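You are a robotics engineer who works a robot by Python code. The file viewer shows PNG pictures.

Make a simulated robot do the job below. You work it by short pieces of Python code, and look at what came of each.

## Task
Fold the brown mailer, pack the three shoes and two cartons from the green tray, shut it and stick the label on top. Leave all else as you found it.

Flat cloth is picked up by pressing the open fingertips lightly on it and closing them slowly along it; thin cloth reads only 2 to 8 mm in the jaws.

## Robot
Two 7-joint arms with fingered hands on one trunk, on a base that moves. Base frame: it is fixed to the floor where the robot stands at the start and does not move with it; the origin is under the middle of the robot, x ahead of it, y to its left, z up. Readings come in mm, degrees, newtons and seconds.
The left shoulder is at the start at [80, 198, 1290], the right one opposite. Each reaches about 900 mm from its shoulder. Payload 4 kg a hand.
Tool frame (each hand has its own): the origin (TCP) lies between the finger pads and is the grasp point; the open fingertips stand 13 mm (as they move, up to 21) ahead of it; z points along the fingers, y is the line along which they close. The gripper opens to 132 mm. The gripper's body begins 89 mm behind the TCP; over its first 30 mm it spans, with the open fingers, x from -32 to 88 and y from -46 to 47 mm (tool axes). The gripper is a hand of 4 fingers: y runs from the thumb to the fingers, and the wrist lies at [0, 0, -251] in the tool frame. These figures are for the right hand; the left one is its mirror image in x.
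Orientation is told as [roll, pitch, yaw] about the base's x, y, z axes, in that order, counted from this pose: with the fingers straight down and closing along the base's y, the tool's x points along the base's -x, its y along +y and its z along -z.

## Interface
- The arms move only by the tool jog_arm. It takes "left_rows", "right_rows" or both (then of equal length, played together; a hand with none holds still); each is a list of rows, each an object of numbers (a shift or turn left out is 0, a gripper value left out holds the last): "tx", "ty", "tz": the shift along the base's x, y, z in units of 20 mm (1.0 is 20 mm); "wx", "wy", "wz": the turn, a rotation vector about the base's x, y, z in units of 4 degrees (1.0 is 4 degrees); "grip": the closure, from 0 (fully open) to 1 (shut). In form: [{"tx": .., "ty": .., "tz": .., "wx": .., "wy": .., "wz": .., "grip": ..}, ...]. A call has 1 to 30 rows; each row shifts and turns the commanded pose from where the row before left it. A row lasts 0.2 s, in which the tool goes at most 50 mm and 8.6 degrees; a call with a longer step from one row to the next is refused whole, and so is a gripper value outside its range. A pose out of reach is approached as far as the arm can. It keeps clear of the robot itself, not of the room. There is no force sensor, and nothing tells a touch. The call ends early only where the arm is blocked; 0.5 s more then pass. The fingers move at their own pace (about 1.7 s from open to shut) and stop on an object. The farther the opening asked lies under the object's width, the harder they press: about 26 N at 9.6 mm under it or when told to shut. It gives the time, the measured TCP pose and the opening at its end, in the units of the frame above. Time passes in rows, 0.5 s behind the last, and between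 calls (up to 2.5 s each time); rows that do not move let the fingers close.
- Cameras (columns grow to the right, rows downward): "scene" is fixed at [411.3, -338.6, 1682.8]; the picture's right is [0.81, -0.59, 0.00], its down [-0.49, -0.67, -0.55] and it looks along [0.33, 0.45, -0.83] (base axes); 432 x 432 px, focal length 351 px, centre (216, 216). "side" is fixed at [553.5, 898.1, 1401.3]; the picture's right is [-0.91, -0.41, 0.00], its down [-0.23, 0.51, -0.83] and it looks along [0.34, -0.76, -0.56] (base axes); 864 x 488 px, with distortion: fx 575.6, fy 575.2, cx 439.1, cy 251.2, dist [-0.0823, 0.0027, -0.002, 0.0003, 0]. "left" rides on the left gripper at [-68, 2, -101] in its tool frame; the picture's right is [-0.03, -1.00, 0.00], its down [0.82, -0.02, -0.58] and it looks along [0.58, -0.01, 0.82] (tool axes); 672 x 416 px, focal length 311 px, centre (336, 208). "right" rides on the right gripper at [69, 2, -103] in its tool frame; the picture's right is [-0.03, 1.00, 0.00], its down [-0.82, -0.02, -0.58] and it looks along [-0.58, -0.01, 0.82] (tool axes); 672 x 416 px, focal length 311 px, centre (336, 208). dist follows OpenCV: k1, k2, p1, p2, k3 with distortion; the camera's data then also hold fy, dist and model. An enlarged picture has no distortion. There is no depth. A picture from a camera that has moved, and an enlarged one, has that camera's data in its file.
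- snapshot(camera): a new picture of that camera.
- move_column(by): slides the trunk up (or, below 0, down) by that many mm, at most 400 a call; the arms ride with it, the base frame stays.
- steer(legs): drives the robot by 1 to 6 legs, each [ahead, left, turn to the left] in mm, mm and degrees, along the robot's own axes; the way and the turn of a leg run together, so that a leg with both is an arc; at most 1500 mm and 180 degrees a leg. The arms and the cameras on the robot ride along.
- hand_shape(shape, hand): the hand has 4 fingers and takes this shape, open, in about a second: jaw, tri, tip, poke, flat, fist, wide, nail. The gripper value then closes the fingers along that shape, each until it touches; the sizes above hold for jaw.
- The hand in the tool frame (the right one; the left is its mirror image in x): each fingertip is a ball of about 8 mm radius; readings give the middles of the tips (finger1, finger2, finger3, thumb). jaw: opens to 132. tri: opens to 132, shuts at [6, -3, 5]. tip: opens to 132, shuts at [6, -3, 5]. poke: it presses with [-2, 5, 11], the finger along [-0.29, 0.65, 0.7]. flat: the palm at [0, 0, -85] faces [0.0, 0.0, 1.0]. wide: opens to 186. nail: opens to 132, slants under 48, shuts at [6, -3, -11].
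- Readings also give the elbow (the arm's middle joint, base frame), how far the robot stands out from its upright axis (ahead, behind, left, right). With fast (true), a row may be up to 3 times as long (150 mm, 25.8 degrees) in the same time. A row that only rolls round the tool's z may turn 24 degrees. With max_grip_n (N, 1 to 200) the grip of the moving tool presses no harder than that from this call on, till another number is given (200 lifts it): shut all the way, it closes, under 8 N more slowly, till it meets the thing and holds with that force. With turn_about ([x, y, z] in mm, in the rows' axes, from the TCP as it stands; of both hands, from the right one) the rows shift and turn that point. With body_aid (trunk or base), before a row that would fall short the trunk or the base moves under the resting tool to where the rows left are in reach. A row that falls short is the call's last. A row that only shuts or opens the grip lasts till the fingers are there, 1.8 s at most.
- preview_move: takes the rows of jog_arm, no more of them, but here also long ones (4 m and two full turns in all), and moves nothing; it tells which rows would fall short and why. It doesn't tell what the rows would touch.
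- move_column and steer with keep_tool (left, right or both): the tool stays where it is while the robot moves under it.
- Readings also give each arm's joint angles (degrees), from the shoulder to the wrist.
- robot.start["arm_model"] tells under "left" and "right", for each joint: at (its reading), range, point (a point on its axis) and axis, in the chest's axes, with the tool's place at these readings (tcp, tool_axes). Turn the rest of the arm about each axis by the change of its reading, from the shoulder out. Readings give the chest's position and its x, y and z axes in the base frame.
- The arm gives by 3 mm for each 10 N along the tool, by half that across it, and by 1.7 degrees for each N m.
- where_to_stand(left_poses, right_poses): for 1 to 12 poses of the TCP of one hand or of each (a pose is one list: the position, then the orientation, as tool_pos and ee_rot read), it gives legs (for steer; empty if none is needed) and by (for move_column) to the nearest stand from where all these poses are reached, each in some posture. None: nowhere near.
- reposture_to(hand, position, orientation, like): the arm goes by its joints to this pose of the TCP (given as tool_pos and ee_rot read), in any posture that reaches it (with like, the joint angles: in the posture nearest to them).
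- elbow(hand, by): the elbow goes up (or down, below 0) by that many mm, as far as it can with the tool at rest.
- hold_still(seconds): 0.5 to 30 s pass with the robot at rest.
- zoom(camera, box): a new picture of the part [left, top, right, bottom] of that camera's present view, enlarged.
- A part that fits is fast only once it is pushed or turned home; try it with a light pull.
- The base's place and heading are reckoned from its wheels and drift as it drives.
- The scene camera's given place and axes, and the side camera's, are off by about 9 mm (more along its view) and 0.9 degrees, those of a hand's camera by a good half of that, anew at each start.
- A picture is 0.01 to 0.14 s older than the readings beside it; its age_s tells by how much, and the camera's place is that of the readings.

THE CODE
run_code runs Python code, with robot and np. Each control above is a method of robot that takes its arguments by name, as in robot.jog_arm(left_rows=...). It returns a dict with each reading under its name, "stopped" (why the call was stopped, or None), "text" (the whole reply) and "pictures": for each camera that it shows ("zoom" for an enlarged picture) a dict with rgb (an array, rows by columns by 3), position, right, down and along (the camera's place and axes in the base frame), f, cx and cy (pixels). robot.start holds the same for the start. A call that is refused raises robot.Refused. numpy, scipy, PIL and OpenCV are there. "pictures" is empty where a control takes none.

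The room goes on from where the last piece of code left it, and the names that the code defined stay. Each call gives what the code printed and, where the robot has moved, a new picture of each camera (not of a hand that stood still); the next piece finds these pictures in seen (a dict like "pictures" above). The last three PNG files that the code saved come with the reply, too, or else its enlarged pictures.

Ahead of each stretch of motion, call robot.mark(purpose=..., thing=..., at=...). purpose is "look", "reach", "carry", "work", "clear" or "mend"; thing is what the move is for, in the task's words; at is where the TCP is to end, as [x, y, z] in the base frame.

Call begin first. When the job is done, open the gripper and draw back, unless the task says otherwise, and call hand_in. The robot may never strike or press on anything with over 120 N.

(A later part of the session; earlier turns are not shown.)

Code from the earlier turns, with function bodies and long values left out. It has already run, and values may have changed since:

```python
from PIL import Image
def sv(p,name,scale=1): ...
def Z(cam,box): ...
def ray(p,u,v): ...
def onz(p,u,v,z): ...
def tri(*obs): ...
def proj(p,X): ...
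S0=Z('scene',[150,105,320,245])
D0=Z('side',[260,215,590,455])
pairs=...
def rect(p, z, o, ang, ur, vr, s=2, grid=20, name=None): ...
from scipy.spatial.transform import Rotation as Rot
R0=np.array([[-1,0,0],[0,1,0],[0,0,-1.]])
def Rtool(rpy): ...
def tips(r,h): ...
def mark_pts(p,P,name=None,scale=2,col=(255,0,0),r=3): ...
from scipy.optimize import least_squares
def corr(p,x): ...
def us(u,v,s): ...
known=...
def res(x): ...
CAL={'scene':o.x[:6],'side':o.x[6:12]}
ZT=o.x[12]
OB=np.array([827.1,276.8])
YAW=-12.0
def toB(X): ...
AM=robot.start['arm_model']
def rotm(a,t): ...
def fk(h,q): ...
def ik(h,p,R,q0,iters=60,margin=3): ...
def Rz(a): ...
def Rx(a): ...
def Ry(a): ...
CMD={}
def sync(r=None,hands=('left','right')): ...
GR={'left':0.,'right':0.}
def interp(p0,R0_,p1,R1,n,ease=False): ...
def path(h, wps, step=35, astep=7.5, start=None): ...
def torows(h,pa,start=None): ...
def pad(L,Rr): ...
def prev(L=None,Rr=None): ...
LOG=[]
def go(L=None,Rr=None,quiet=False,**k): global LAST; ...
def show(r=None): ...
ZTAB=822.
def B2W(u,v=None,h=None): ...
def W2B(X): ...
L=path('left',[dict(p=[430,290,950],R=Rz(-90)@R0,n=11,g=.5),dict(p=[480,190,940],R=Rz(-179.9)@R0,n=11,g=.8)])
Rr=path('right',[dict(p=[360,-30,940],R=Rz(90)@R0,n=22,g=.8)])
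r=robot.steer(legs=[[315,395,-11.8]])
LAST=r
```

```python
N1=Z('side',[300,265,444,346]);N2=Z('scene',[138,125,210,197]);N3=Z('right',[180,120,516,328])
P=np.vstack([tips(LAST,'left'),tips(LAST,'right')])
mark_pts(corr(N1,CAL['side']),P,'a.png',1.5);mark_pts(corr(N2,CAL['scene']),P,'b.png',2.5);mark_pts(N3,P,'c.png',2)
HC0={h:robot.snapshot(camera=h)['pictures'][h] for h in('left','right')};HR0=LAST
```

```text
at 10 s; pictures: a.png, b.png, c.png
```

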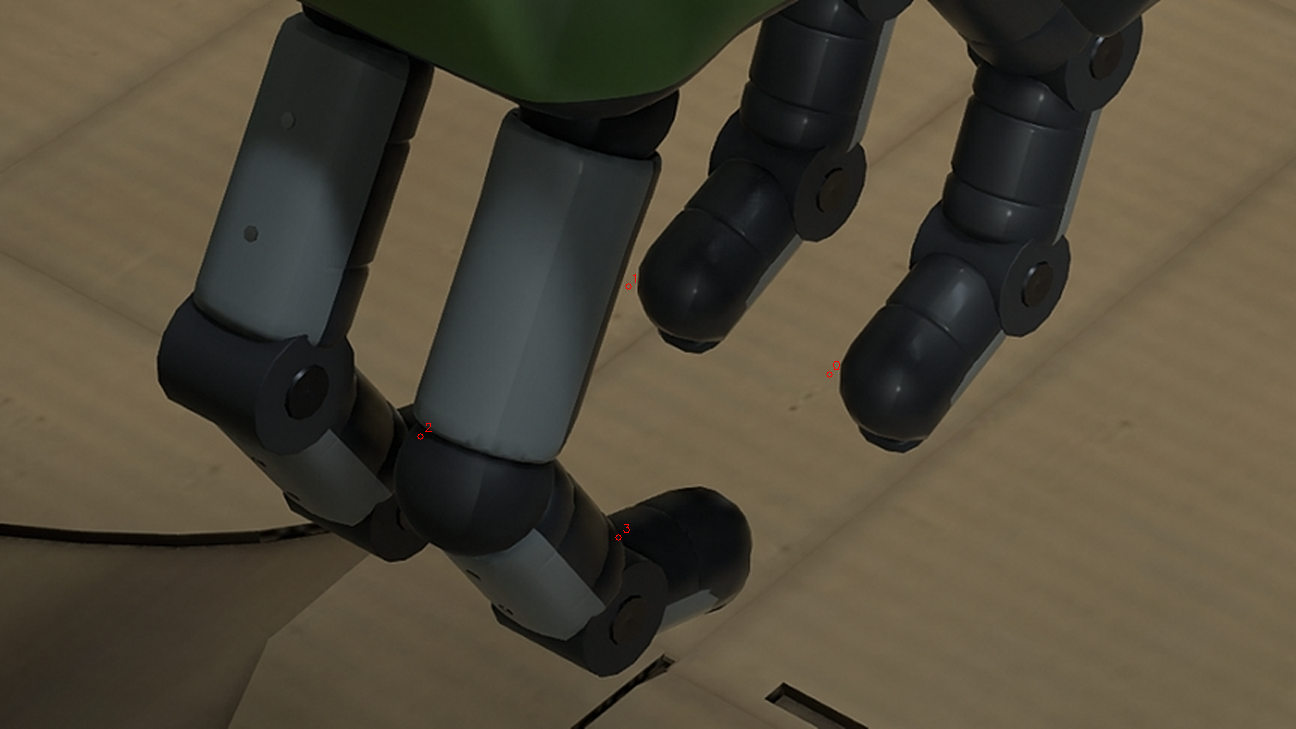

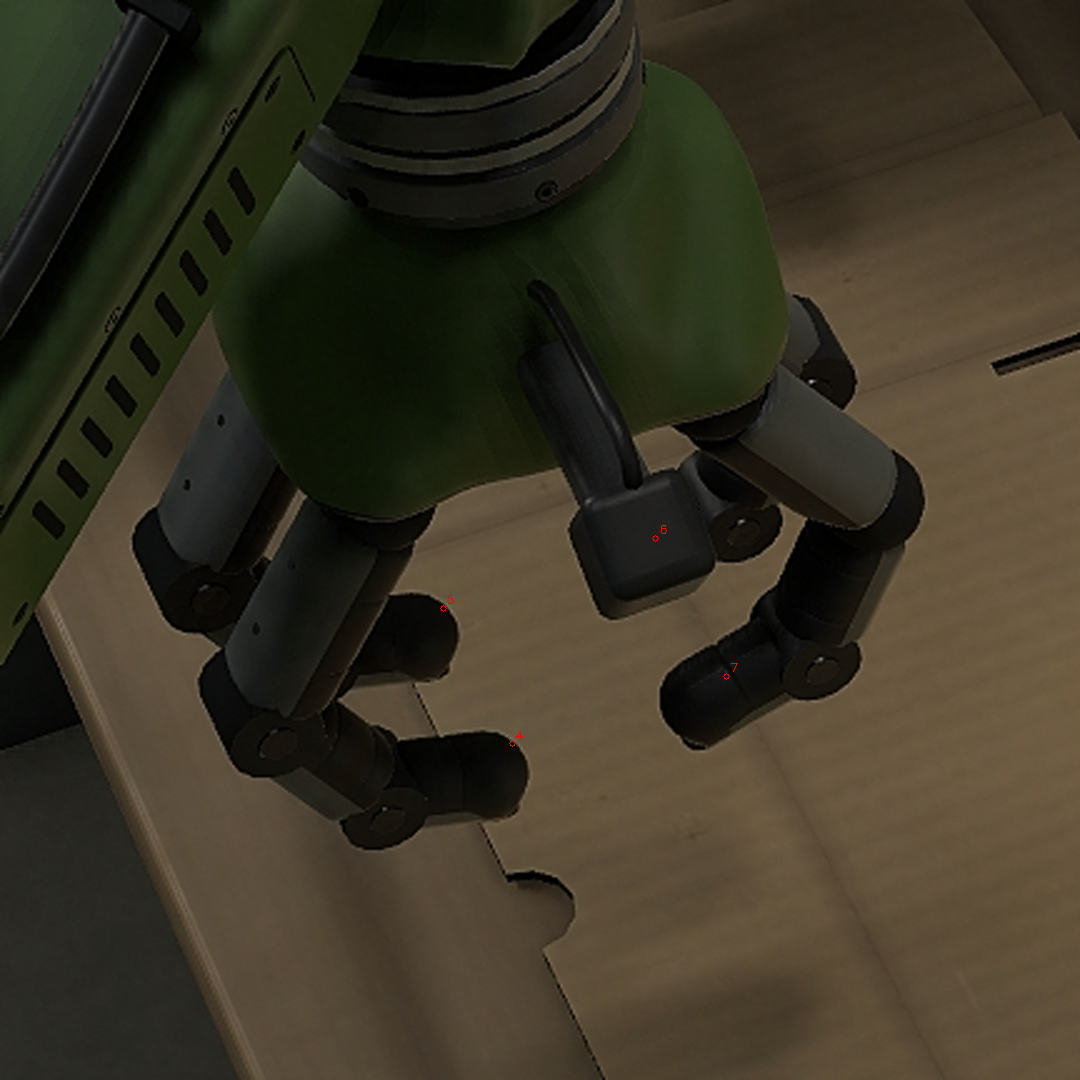

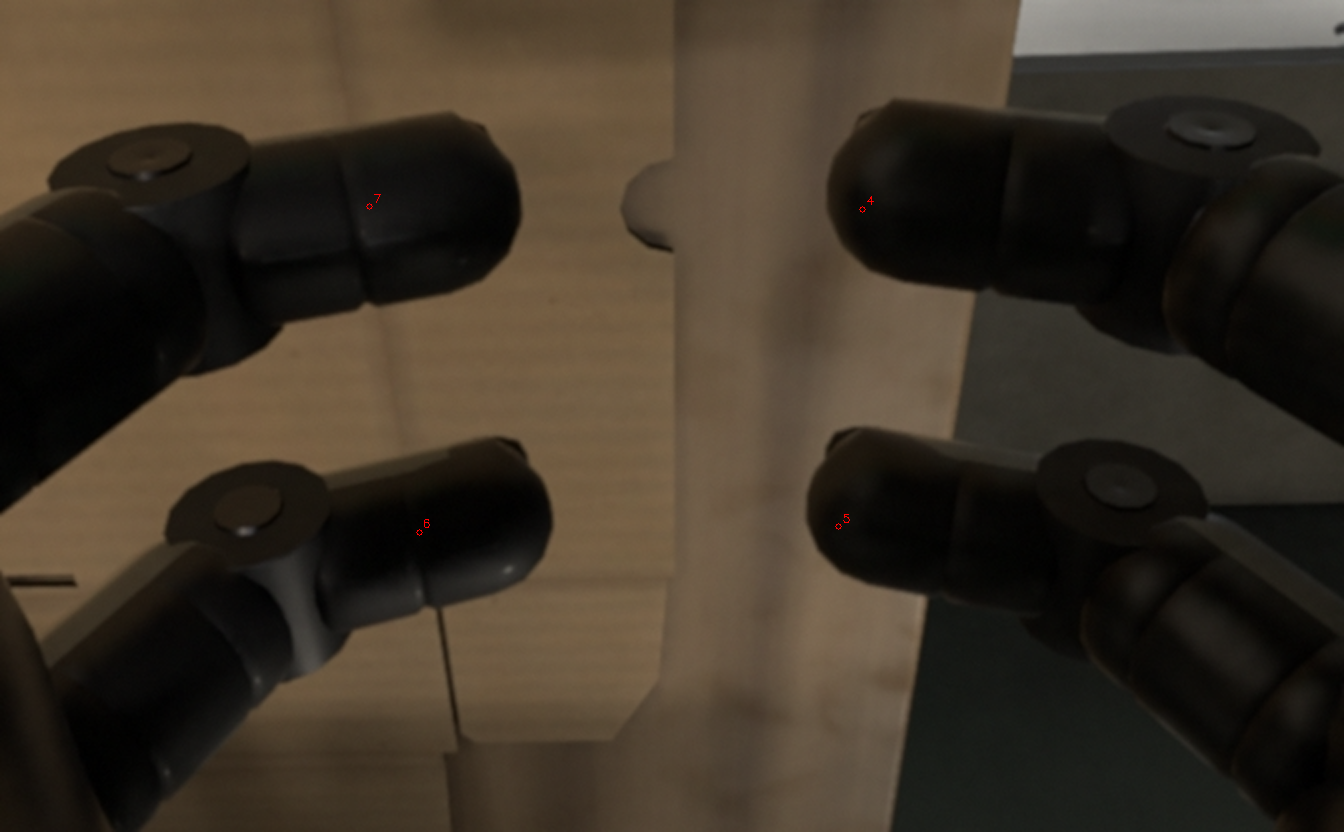

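```python
d=corr(D0,CAL['side'])
rect(d,ZT,OB,YAW,(-150,330),(-260,260),s=2.5,name='a.png')
sv(HC0['right'],'b.png',2);sv(HC0['left'],'c.png',2)
for k,(a,b) in pairs.items(): print(k,toB(onz(d,*us(*b,1.5),ZT))[:2],toB(onz(corr(S0,CAL['scene']),*us(*a,3),ZT))[:2])
```

```text
Lin_f [-59.7 237. ] [-59.7 236.4]
Lin_b [ 60.1 237.4] [ 60.9 236.7]
Rin_f [ -61.1 -237.1] [ -61.  -238.1]
Rin_b [  59.7 -238.3] [  59.1 -238.7]
slotLf [-34.  100.4] [-34.6 101.3]
slotLb [35.8 99.9] [ 35.1 101.5]
slotRf [ -34.9 -102.1] [ -35.3 -100.7]
slotRb [  35.4 -102.7] [  35.1 -100.6]
cLf [-67.3 107. ] [-68.2 105.2]
cLb [ 68.5 105.4] [ 68.9 105.4]
cRf [ -68.8 -105.4] [ -68.2 -106.6]
cRb [  67.7 -106.6] [  67.8 -106.7]
lidL [232.  149.2] [232.4 149. ]
lidR [ 231.1 -151.4] [ 231.1 -151.1]
earRf [-111.3 -166.8] [-110.8 -166.6]
earRb [ 110.3 -166.2] [ 110.3 -167.3]
earLb [111.1 165.5] [111.2 165.5]
earLf [-110.8  165.8] [-110.4  166.4]
at 10 s; pictures: a.png, b.png, c.png
```

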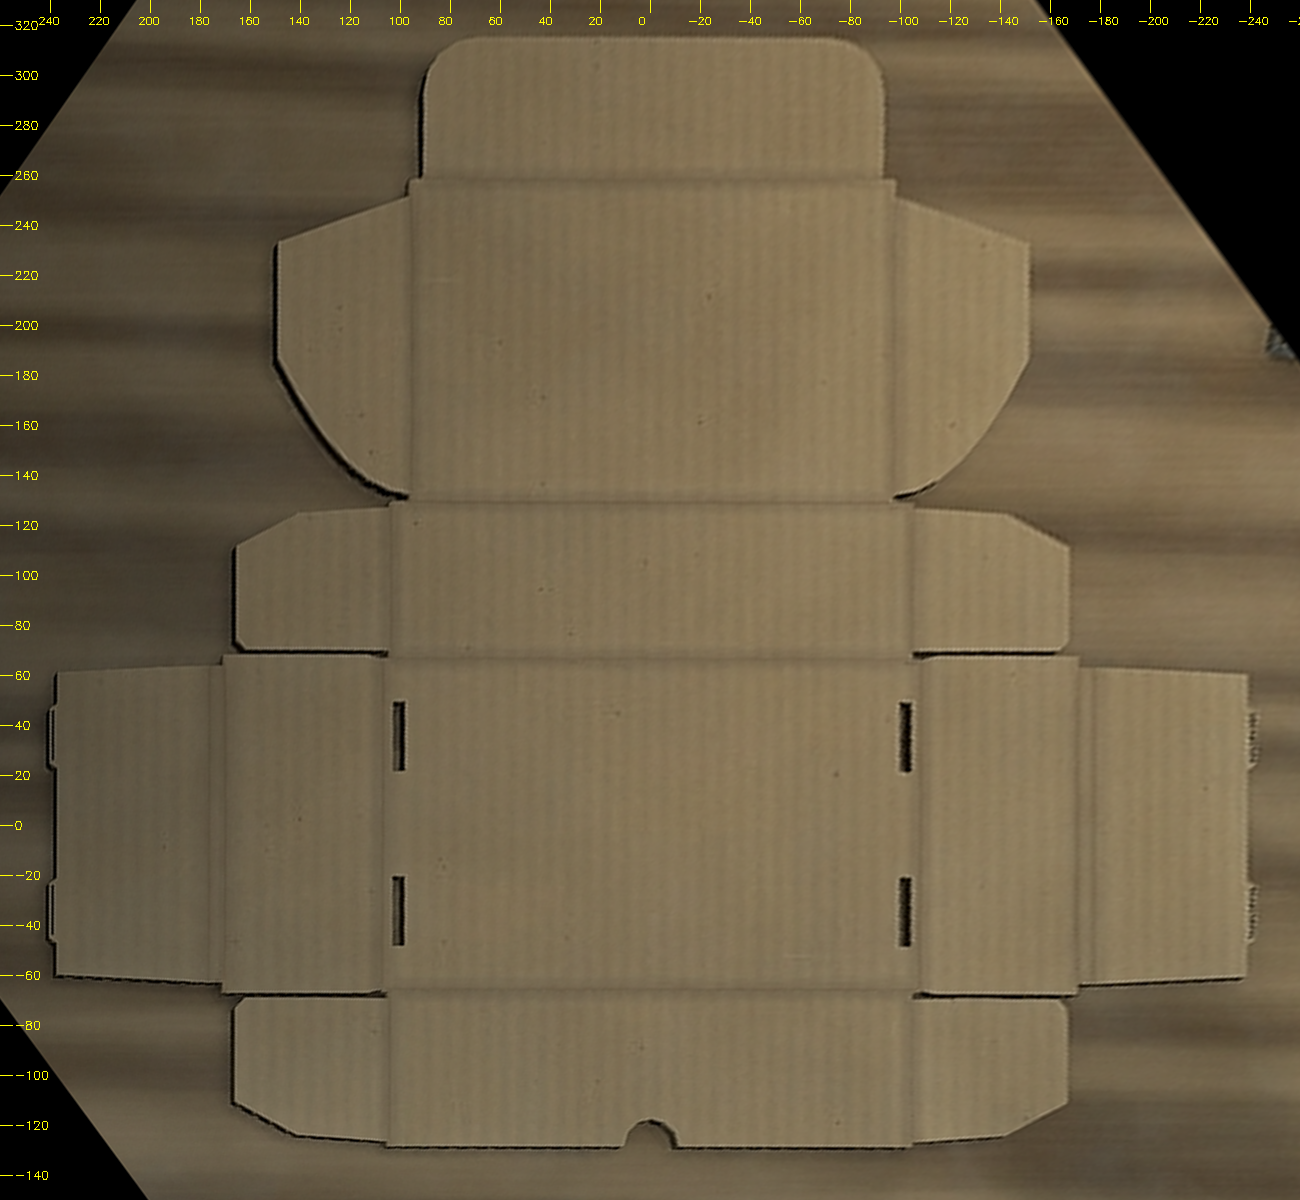

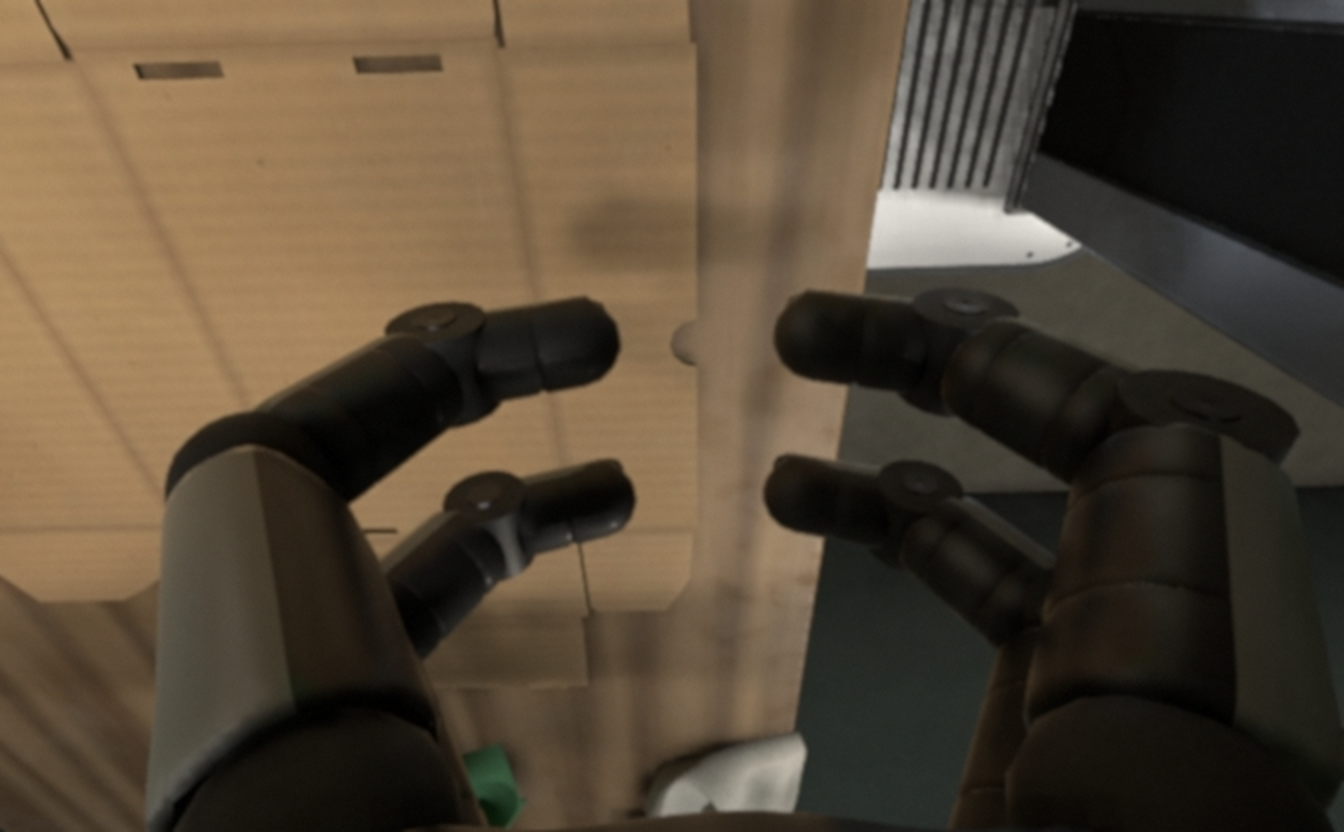

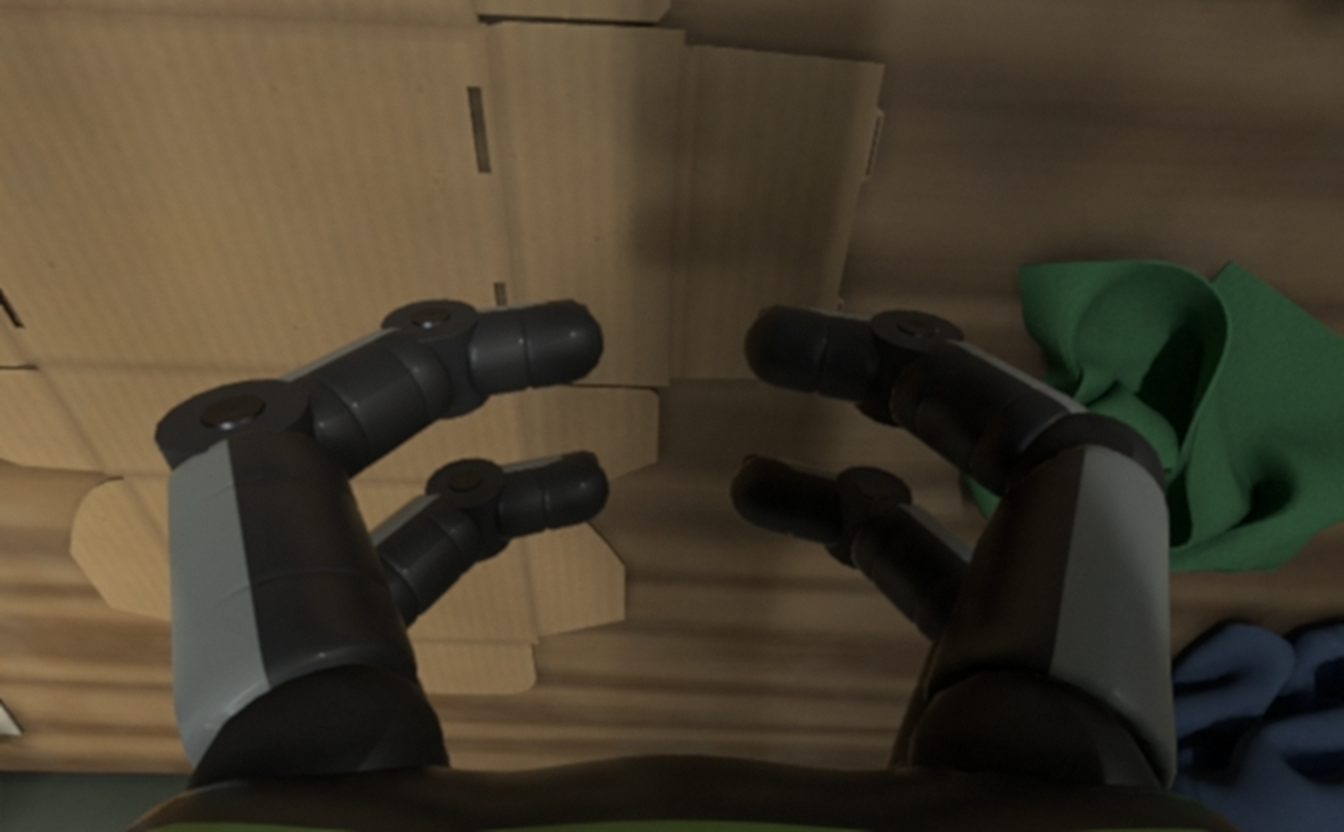

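```python
BM={'Lin_f':(-60.2,237.7),'Lin_b':(60.2,237.7),'Rin_f':(-60.2,-237.7),'Rin_b':(60.2,-237.7),'slotLf':(-35,101.2),'slotLb':(35,101.2),'slotRf':(-35,-101.2),'slotRb':(35,-101.2),
'cLf':(-68.2,106),'cLb':(68.2,106),'cRf':(-68.2,-106),'cRb':(68.2,-106),'lidL':(231.7,150.2),'lidR':(231.7,-150.2),'earRf':(-110.8,-166.3),'earRb':(110.8,-166.3),'earLb':(110.8,166.3),'earLf':(-110.8,166.3)}
def hcorr(p,x):
    # correction in the camera's own axes
    A=np.stack([p['right'],p['down'],p['along']],1);q=dict(p)
    q['position']=np.array(p['position'])+A@x[:3];B=A@Rot.from_rotvec(np.radians(x[3:6])).as_matrix()
    q['right'],q['down'],q['along']=B.T;return q
PL,PR=tips(HR0,'left'),tips(HR0,'right')
tipobs=[('right',N3,PR[3],us(434,204,2)),('right',N3,PR[0],us(917,191,2)),('right',N3,PR[2],us(477,517,2)),('right',N3,PR[1],us(884,508,2)),
('left',HC0['left'],PL[0],us(560,344,2)),('left',HC0['left'],PL[3],us(788,348,2)),('left',HC0['left'],PL[1],us(573,489,2)),('left',HC0['left'],PL[2],us(768,492,2)),
('side',N1,PL[0],us(897,373,1.5)),('side',N1,PL[1],us(694,283,1.5)),('side',N1,PL[3],us(695,545,1.5)),
('scene',N2,PR[0],us(484,775,2.5)),('scene',N2,PR[1],us(415,636,2.5)),('scene',N2,PR[3],us(703,700,2.5))]
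bobs=[('right',HC0['right'],b,us(*uv,2)) for b,uv in [((35,-101.2),(179,70)),((-35,-101.2),(398,64)),((68.2,-106),(68,57)),((-68.2,-106),(501,45)),((-129,-105),(696,42)),((-129,105),(698,527)),((-110.8,166.3),(668,609)),((-60.2,237.7),(587,685)),((110.8,166.3),(41,600)),((-118,0),(671,343))]]
bobs+=[('left',HC0['left'],b,us(*uv,2)) for b,uv in [((-35,101.2),(479,130)),((-60.2,237.7),(883,64)),((-67.5,171),(684,31)),((-68.2,106),(481,18)),((67.5,171),(668,386)),((110.8,166.3),(658,461)),((231.7,150.2),(624,617)),((231.7,-150.2),(105,608)),((68.2,-106),(35,368))]]
for k,(a,b) in pairs.items(): bobs+=[('scene',S0,BM[k],us(*a,3)),('side',D0,BM[k],us(*b,1.5))]
def drift(p,d):
    q=dict(p);R=Rz(d[2]);c=np.array([360,360,0.])
    q['position']=R@(p['position']-c)+c+np.array([d[0],d[1],0])
    for k in('right','down','along'):q[k]=R@p[k]
    return q
def cam_(n,p,x):
    i={'scene':0,'side':6,'left':12,'right':18}[n]
    return drift(corr(p,x[i:i+6]),x[24:27]) if i<12 else hcorr(p,x[i:i+6])
def res(x):
    r=[]
    def add(q,X,uv,s): r.extend((proj(q,X)[0]-uv)*np.linalg.norm(X-q['position'])/q['f']/s)
    for n,p,X,uv in tipobs: add(cam_(n,p,x),X,uv,1.)
    for n,p,b,uv in bobs: add(cam_(n,p,x),np.r_[x[27:29],x[29]]+Rz(x[30])@np.array([b[0],b[1],0])*x[31],uv,1.)
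    for n,p,X,uv in known: add(corr(p,x[:6] if n=='scene' else x[6:12]),X,uv,1.5)
    r+=list(x[:3]/7)+list(x[3:6]/.7)+list(x[6:9]/7)+list(x[9:12]/.7)+list(x[12:15]/4)+list(x[15:18]/.5)+list(x[18:21]/4)+list(x[21:24]/.5)+[(x[31]-1)/.01]
    return np.array(r)
o=least_squares(res,np.r_[CAL['scene'],CAL['side'],np.zeros(15),OB,824,-12,1]);X_=o.x
print(np.round(o.x,3).tolist(),o.cost);rr=res(o.x);print(rr[:28]);print(rr[28:66])
J=o.jac;print(np.sqrt(np.diag(np.linalg.inv(J.T@J))))
```

```text
[22.426, 10.635, -30.369, 1.044, 1.957, 0.418, 11.689, -24.313, -30.173, -0.739, 0.534, 0.304, 2.268, 3.727, -3.83, 2.014, -2.447, 1.724, -25.399, 12.573, 8.011, 3.536, 7.415, 0.545, 26.172, 31.621, -3.419, 823.992, 278.498, 822.764, -15.373, 0.955] 6905.563192942339
[ 6.3 -7.4  8.6 -5.9  3.4 -2.7  6.5 -3.5  2.2  0.2  4.7 -0.5  5.3  2.6  7.2  2.2 -3.  -1.5 -6.1 -1.  -3.4 -0.5  5.3  0.3  3.   0.4  5.5 -1.2]
[ -6.4 -17.1   5.3  -3.9 -17.5 -27.    7.2   0.7   5.   10.4 -20.2   8.3 -29.5   9.9 -40.3  16.   82.3  25.   -7.7   5.1  -2.4  -0.7  -3.9  -0.4  -4.   -1.
  -3.   -0.3  -2.5   0.1  -3.7   1.1  -2.8   5.1   2.1  -2.1   1.6  -3.6]
[2.3 1.9 2.7 0.1 0.1 0.1 1.9 1.7 2.  0.1 0.1 0.1 0.6 0.7 1.  0.2 0.2 0.2 0.7 0.6 0.9 0.2 0.2 0.2 1.3 1.7 0.2 0.5 0.5 0.7 0.2 0. ]
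at 10 s; pictures: none, as the robot has not moved
```

```python
bobs[8]=('right',HC0['right'],(231.7,150.2),us(41,600,2))
o=least_squares(res,np.r_[CAL['scene'],CAL['side'],np.zeros(15),OB,824,-12,1]);X_=o.x
print(np.round(o.x,3).tolist(),o.cost);rr=res(o.x);print(rr[:28]);print(rr[28:66])
J=o.jac;print(np.sqrt(np.diag(np.linalg.inv(J.T@J))))
```

```text
[4.043, 2.543, 1.955, 0.411, 0.693, -0.172, 11.739, 0.648, -2.374, -0.21, -0.251, 0.567, 1.039, 1.763, -13.439, 0.434, 0.263, 0.034, -4.822, 2.529, -1.306, 0.537, -0.271, 0.411, 8.323, 6.56, -0.485, 834.906, 278.91, 821.834, -12.656, 1.0] 32.892518314448566
[ 0.  -1.1  0.3 -0.1 -0.2  0.1  0.8  0.1  0.3 -0.3 -0.8  0.4  1.5 -0.5  0.1  0.1  0.2  0.   0.   0.4 -0.3 -1.   0.5 -0.6  0.2 -0.2 -0.3  0.3]
[-0.1  0.3  0.3  0.3 -0.8 -0.5  0.  -0.3  0.4  0.2 -0.3  1.3 -1.8 -0.1  0.3 -0.7  0.8  0.1 -0.3  0.5  0.1 -0.   0.3  0.4 -0.1 -0.5 -0.3 -0.1  0.3 -0.  -1.1
  0.2 -0.2  1.5  1.9 -0.1 -1.9 -0.7]
[2.3 1.9 2.7 0.1 0.1 0.1 1.9 1.7 2.  0.1 0.1 0.1 0.6 0.7 1.  0.2 0.2 0.2 0.6 0.6 0.9 0.1 0.1 0.2 1.3 1.7 0.2 0.4 0.5 0.7 0.2 0. ]
at 10 s; pictures: none, as the robot has not moved
```

```python
OB=X_[27:29].copy();YAW=X_[30];ZTAB=X_[29]-2
def C(n,p): return cam_(n,p,X_)
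def totool(p,r,h):
    R=Rtool(r[h+'_ee_rot']);t=np.array(r[h+'_tool_pos']);q=dict(p)
    q['position']=(p['position']-t)@R
    for k in('right','down','along'):q[k]=p[k]@R
    return q
ct=totool(C('right',HC0['right']),HR0,'right');print(ct['position'])
def onx(p,u,v,x):
    o,d=ray(p,u,v);return o+d*(x-o[0])/d[0]
for xo in(8,10,12):
    print(xo,'DIP',onx(ct,*us(963,304,2),18+xo),onx(ct,*us(921,485,2),-18+xo),onx(ct,*us(435,319,2),18+xo),onx(ct,*us(482,495,2),-18+xo),'PIP',onx(ct,*us(1207,407,2),18+xo))
cs=totool(C('side',N1),HR0,'left')
print('side: DIP',onx(cs,*us(1038,284,1.5),-28),onx(cs,*us(833,191,1.5),8),onx(cs,*us(629,620,1.5),-28),'PIP',onx(cs,*us(1105,58,1.5),-28),onx(cs,*us(307,392,1.5),8))
print('nail',onx(cs,*us(890,447,1.5),-18),onx(cs,*us(690,348,1.5),18),'tip',onx(cs,*us(897,373,1.5),-18),onx(cs,*us(694,283,1.5),18))
cs=totool(C('scene',N2),HR0,'right')
print('scene DIP',onx(cs,*us(385,818,2.5),28),onx(cs,*us(820,672,2.5),28),'PIP',onx(cs,*us(278,743,2.5),28),'nail',onx(cs,*us(515,812,2.5),18),onx(cs,*us(692,747,2.5),18),onx(cs,*us(484,775,2.5),18))
show()
```

```text
[  67.    -2.6 -105.6]
8 DIP [ 26.   39.7 -18.9] [-10.   40.3 -18.9] [ 26.  -40.8 -18. ] [-10.  -41.1 -18.3] PIP [ 26.   55.9 -47.7]
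10 DIP [ 28.   37.7 -23.2] [ -8.   39.2 -21.2] [ 28.  -39.  -22.3] [ -8.  -40.1 -20.6] PIP [ 28.   53.1 -50.5]
12 DIP [ 30.   35.6 -27.4] [ -6.   38.1 -23.4] [ 30.  -37.1 -26.5] [ -6.  -39.1 -22.9] PIP [ 30.   50.2 -53.3]
side: DIP [-28.   39.6 -19.4] [  8.   39.2 -19.7] [-28.  -43.8 -19.3] PIP [-28.   55.8 -47.9] [  8.  -59.6 -49.6]
nail [-18.   18.6  -0. ] [18.  18.5 -0.6] tip [-18.   20.9 -11.5] [ 18.   20.3 -10.9]
scene DIP [ 28.   42.8 -21. ] [ 28.  -40.7 -18.9] PIP [ 28.   58.3 -49.3] nail [18.  17.2  1.7] [ 18.  -17.8   1.1] [ 18.   21.6 -11.1]
left B [ -6.6 169.9 124.3] err [0. 0. 0.] aerr 0.0 gap 23.8 q [-1, -20, 84, 52, 70, -159, -19]
right B [-125.   -52.8  120.8] err [0. 0. 0.] aerr 0.0 gap 25.7 q [-31, -44, 94, 67, 111, 158, -38]
t 10.4 chest z 1289.2
at 10 s; pictures: none, as the robot has not moved
```

```python
n1=Z('right',[330,200,442,270]);n2=Z('left',[240,200,352,270]);n3=Z('scene',[150,140,222,212])
def br(p,g=.5):
    q=dict(p);q['rgb']=(255*(p['rgb']/255.)**g).astype(np.uint8);return q
sv(br(n1),'a.png',2);sv(br(n2),'b.png',2)
Image.fromarray(br(N1)['rgb'][150:330,400:680]).resize((1400,900),Image.LANCZOS).save('c.png')
ct3=totool(C('right',N3),HR0,'right')
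for w in(3,5,7): print(w,[onx(ct3,*us(u,v,2),x+w) for u,v,x in[(487,130,18),(527,455,-18),(857,122,18),(828,447,-18)]])
```

```text
3 [array([ 21. , -16.4,  -4. ]), array([-15. , -15.7,  -5.4]), array([21. , 16. , -4.9]), array([-15. ,  15.5,  -5.5])]
5 [array([ 23. , -15.8,  -8.4]), array([-13. , -15.4,  -7.8]), array([23. , 15.2, -9.3]), array([-13. ,  15. ,  -7.9])]
7 [array([ 25. , -15.2, -12.8]), array([-11. , -15.1, -10.3]), array([ 25. ,  14.4, -13.7]), array([-11. ,  14.6, -10.4])]
at 10 s; pictures: a.png, b.png, c.png
```

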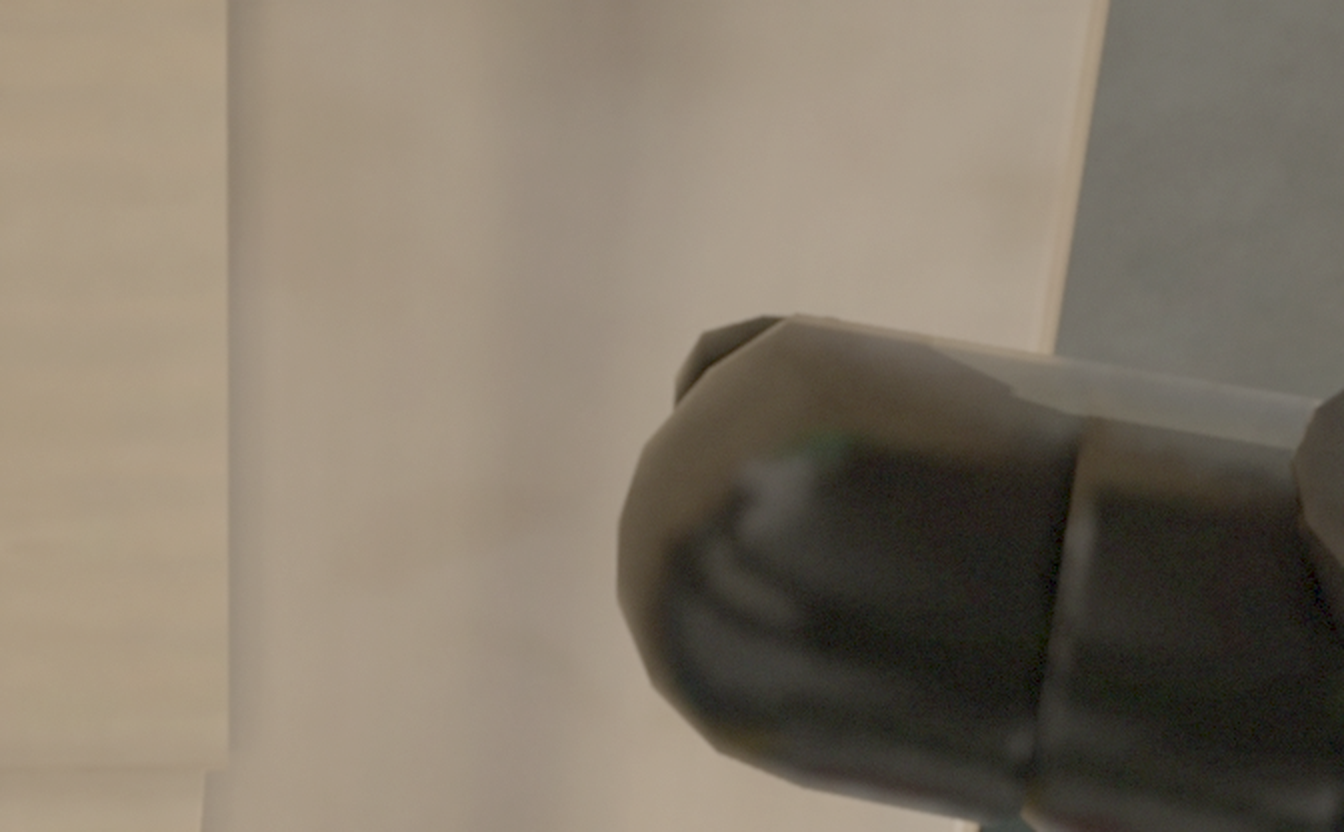

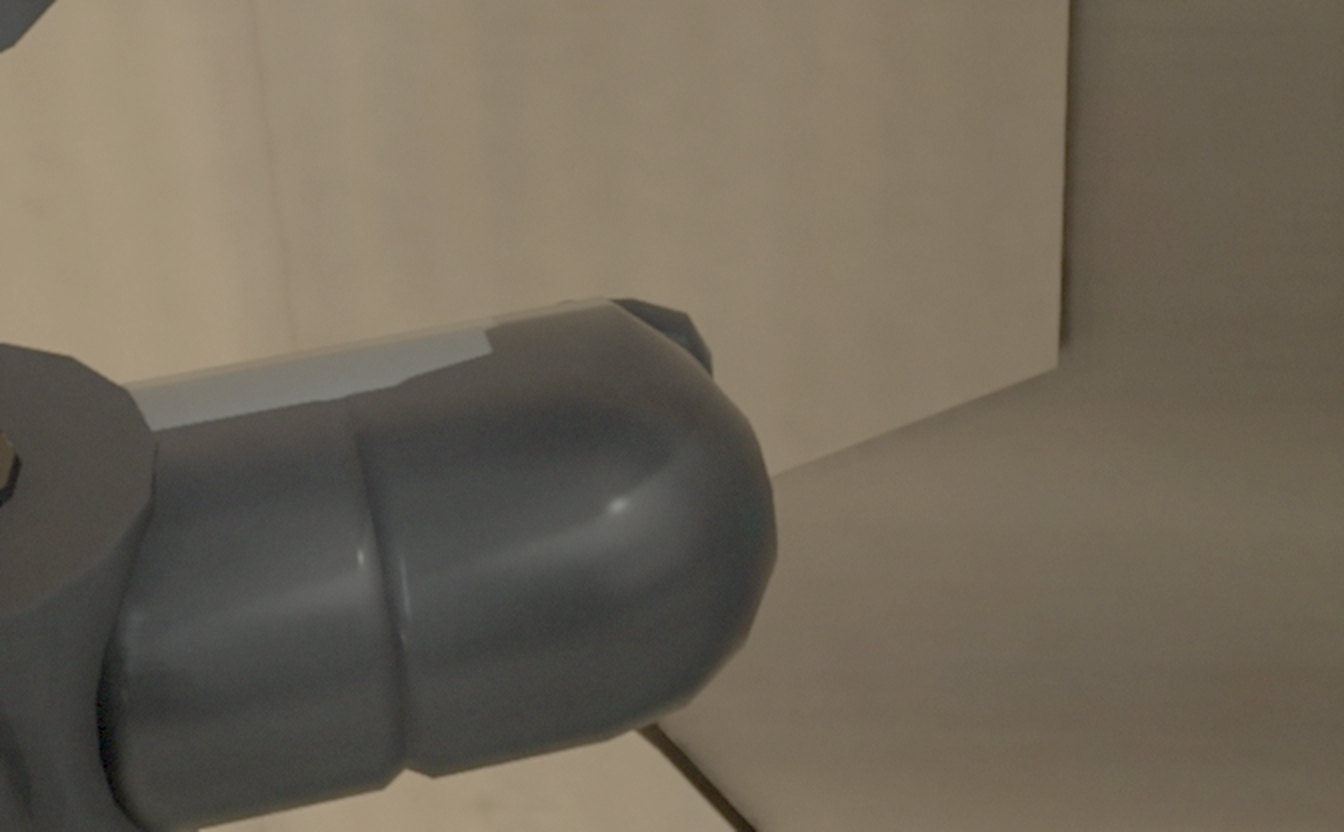

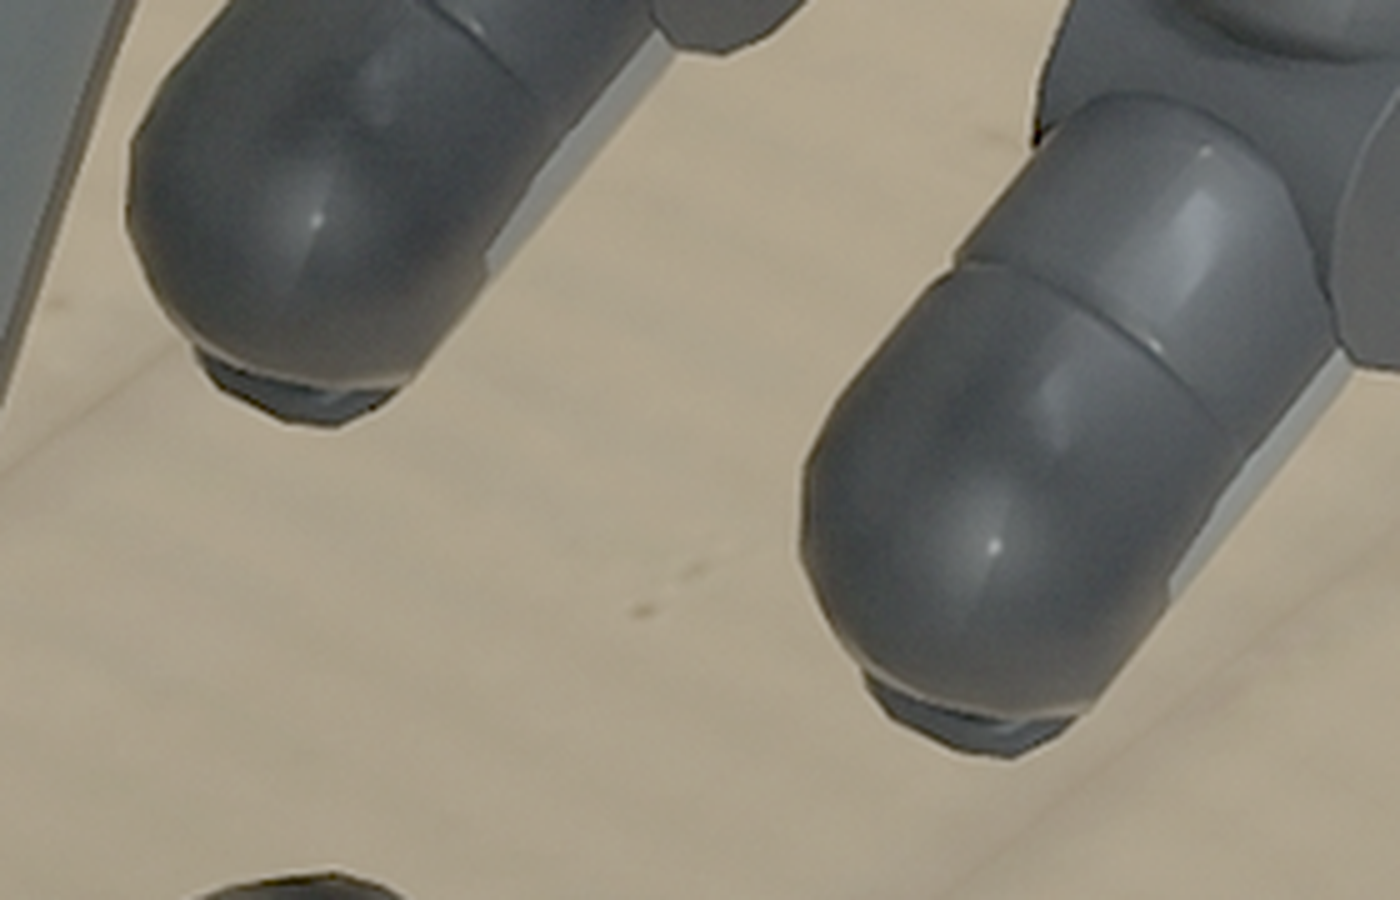

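```python
def W(b,Rb=None,tp=(0,0,0),**k):
    # waypoint: tool point tp at blank-frame place b, with blank-frame turn Rb (from fingers-down)
    R=Rz(YAW)@Rb@R0
    return dict(p=B2W(b)-R@np.array(tp,float),R=R,**k)
def tipsB(h,r=None): return W2B(tips(r or LAST,h))
RL=Rz(180);RRf=Ry(-8)@Rz(90);NT=(0,18,-.5)
L=path('left',[W((25,115,35),RL,g=.4,n=5),W((25,115,16),RL,n=2),W((25,115,12),RL,n=1)])
Rr=path('right',[W((-139,-45,22),RRf,NT,n=5),W((-139,-45,4),RRf,NT,n=2),W((-139,-45,-1),RRf,NT,n=1)])
r=prev(L,Rr)
if 'every row is in reach' in r['text']:
    robot.mark(purpose='reach',thing='front wall of the brown mailer',at=Rr[-1][0].tolist())
    go(L,Rr);print(LAST['left_fingertips'],LAST['right_fingertips']);print(tipsB('left'));print(tipsB('right'))
```

```text
every row is in reach
left fingertips at the last pose, as now bent (base frame): [[865.0, 369.0, 841.0], [900.0, 362.0, 841.0], [909.0, 402.0, 841.0], [874.0, 410.0, 840.0]]
right fingertips at the last pose, as now bent (base frame): [[684.0, 251.0, 827.0], [691.0, 286.0, 827.0], [732.0, 277.0, 833.0], [724.0, 242.0, 833.0]]
left B [ 29.  116.6  17.8] err [4.2 0.7 5.8] aerr 0.4 gap 79.2 q [-8, -8, 61, 52, 48, -130, -35]
right B [-119.1  -41.5    0.1] err [ 2.7  3.  -0.9] aerr 0.3 gap 26.1 q [-35, -38, 63, 81, 133, 123, -8]
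t 13.2 chest z 1289.0
[[-17.5, 47.1, 5.1], [17.4, 47.3, 4.6], [18.2, -47.0, 5.1], [-18.3, -47.8, 5.3]] [[17.2, 20.8, -10.8], [-18.3, 21.2, -11.6], [-18.3, -20.9, -11.2], [18.7, -20.5, -11.0]]
[[ 11.7  69.4  12.7]
 [ 46.6  69.3  13.4]
 [ 47.  163.6  12.6]
 [ 10.5 164.3  12.2]]
[[-141.1  -58.8    7.8]
 [-141.7  -23.3    8.7]
 [-100.   -23.2   14.1]
 [-100.3  -60.2   13.7]]
at 13 s; pictures: scene, right, left, side
```

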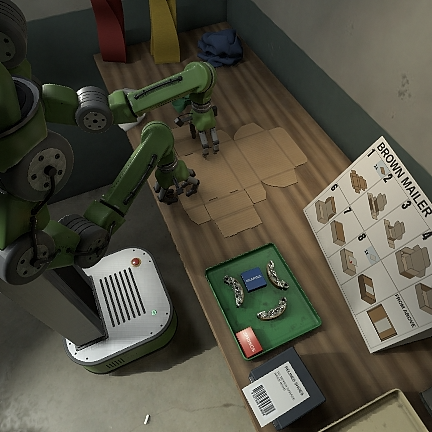

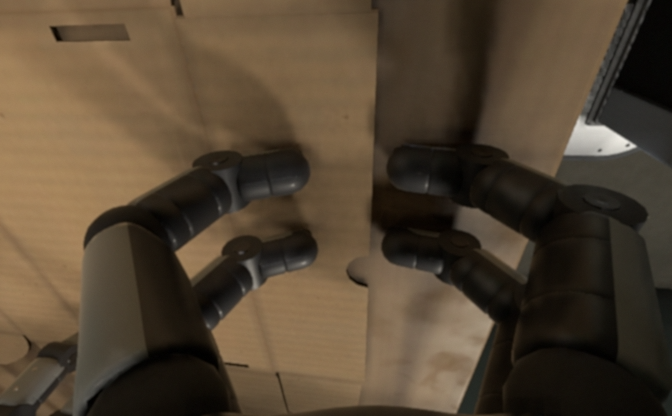

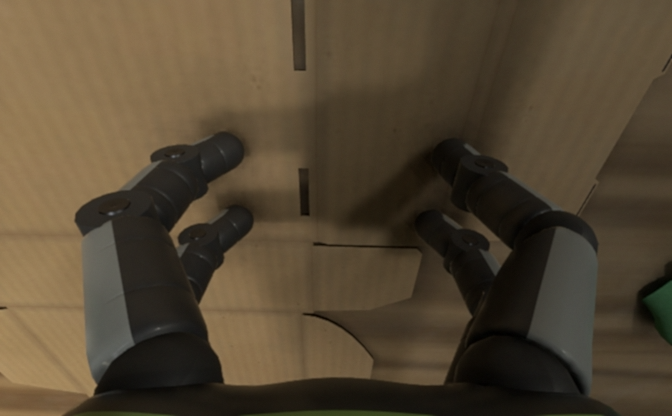

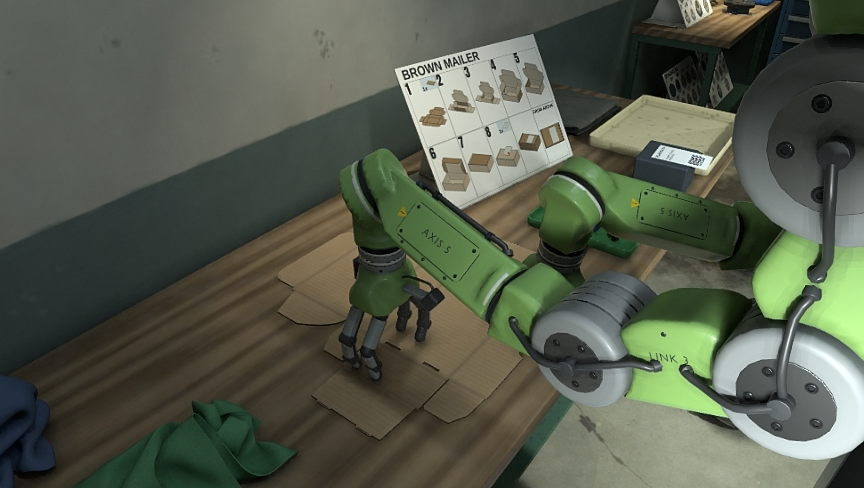

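```python
Q1=Z('side',[310,310,454,391]);Q2=Z('scene',[140,160,212,232]);Q3=Z('right',[300,120,524,260])
P=np.vstack([tips(LAST,'left'),tips(LAST,'right')])
mark_pts(br(C('side',Q1),.7),P,'a.png',1.5);mark_pts(br(C('scene',Q2),.6),P,'b.png',2.5)
BP=np.array([B2W(u,v,2) for u,v in[(-35,-101.2),(-129,-105),(-68.2,-106),(-118,0),(-129,-11),(-129,11),(-35,101.2),(35,101.2),(68.2,106),(67.5,171),(110.8,166.3),(130,96),(-68.2,106)]])
Image.fromarray(np.vstack([mark_pts(C('right',seen['right']),BP,None,2),mark_pts(C('left',seen['left']),BP,None,2)])).save('c.png')
def fkW(r,h):
    p,R,_,_=fk(h,r[h+'_joint angles']);A=np.array(r['chest axes']).T
    return np.array(r['chest position'])+A@p
print(W2B(fkW(LAST,'left')),W2B(fkW(LAST,'right')))
```

```text
[ 27.7 115.8  17.6] [-120.4  -42.8   -0.7]
at 13 s; pictures: a.png, b.png, c.png
```

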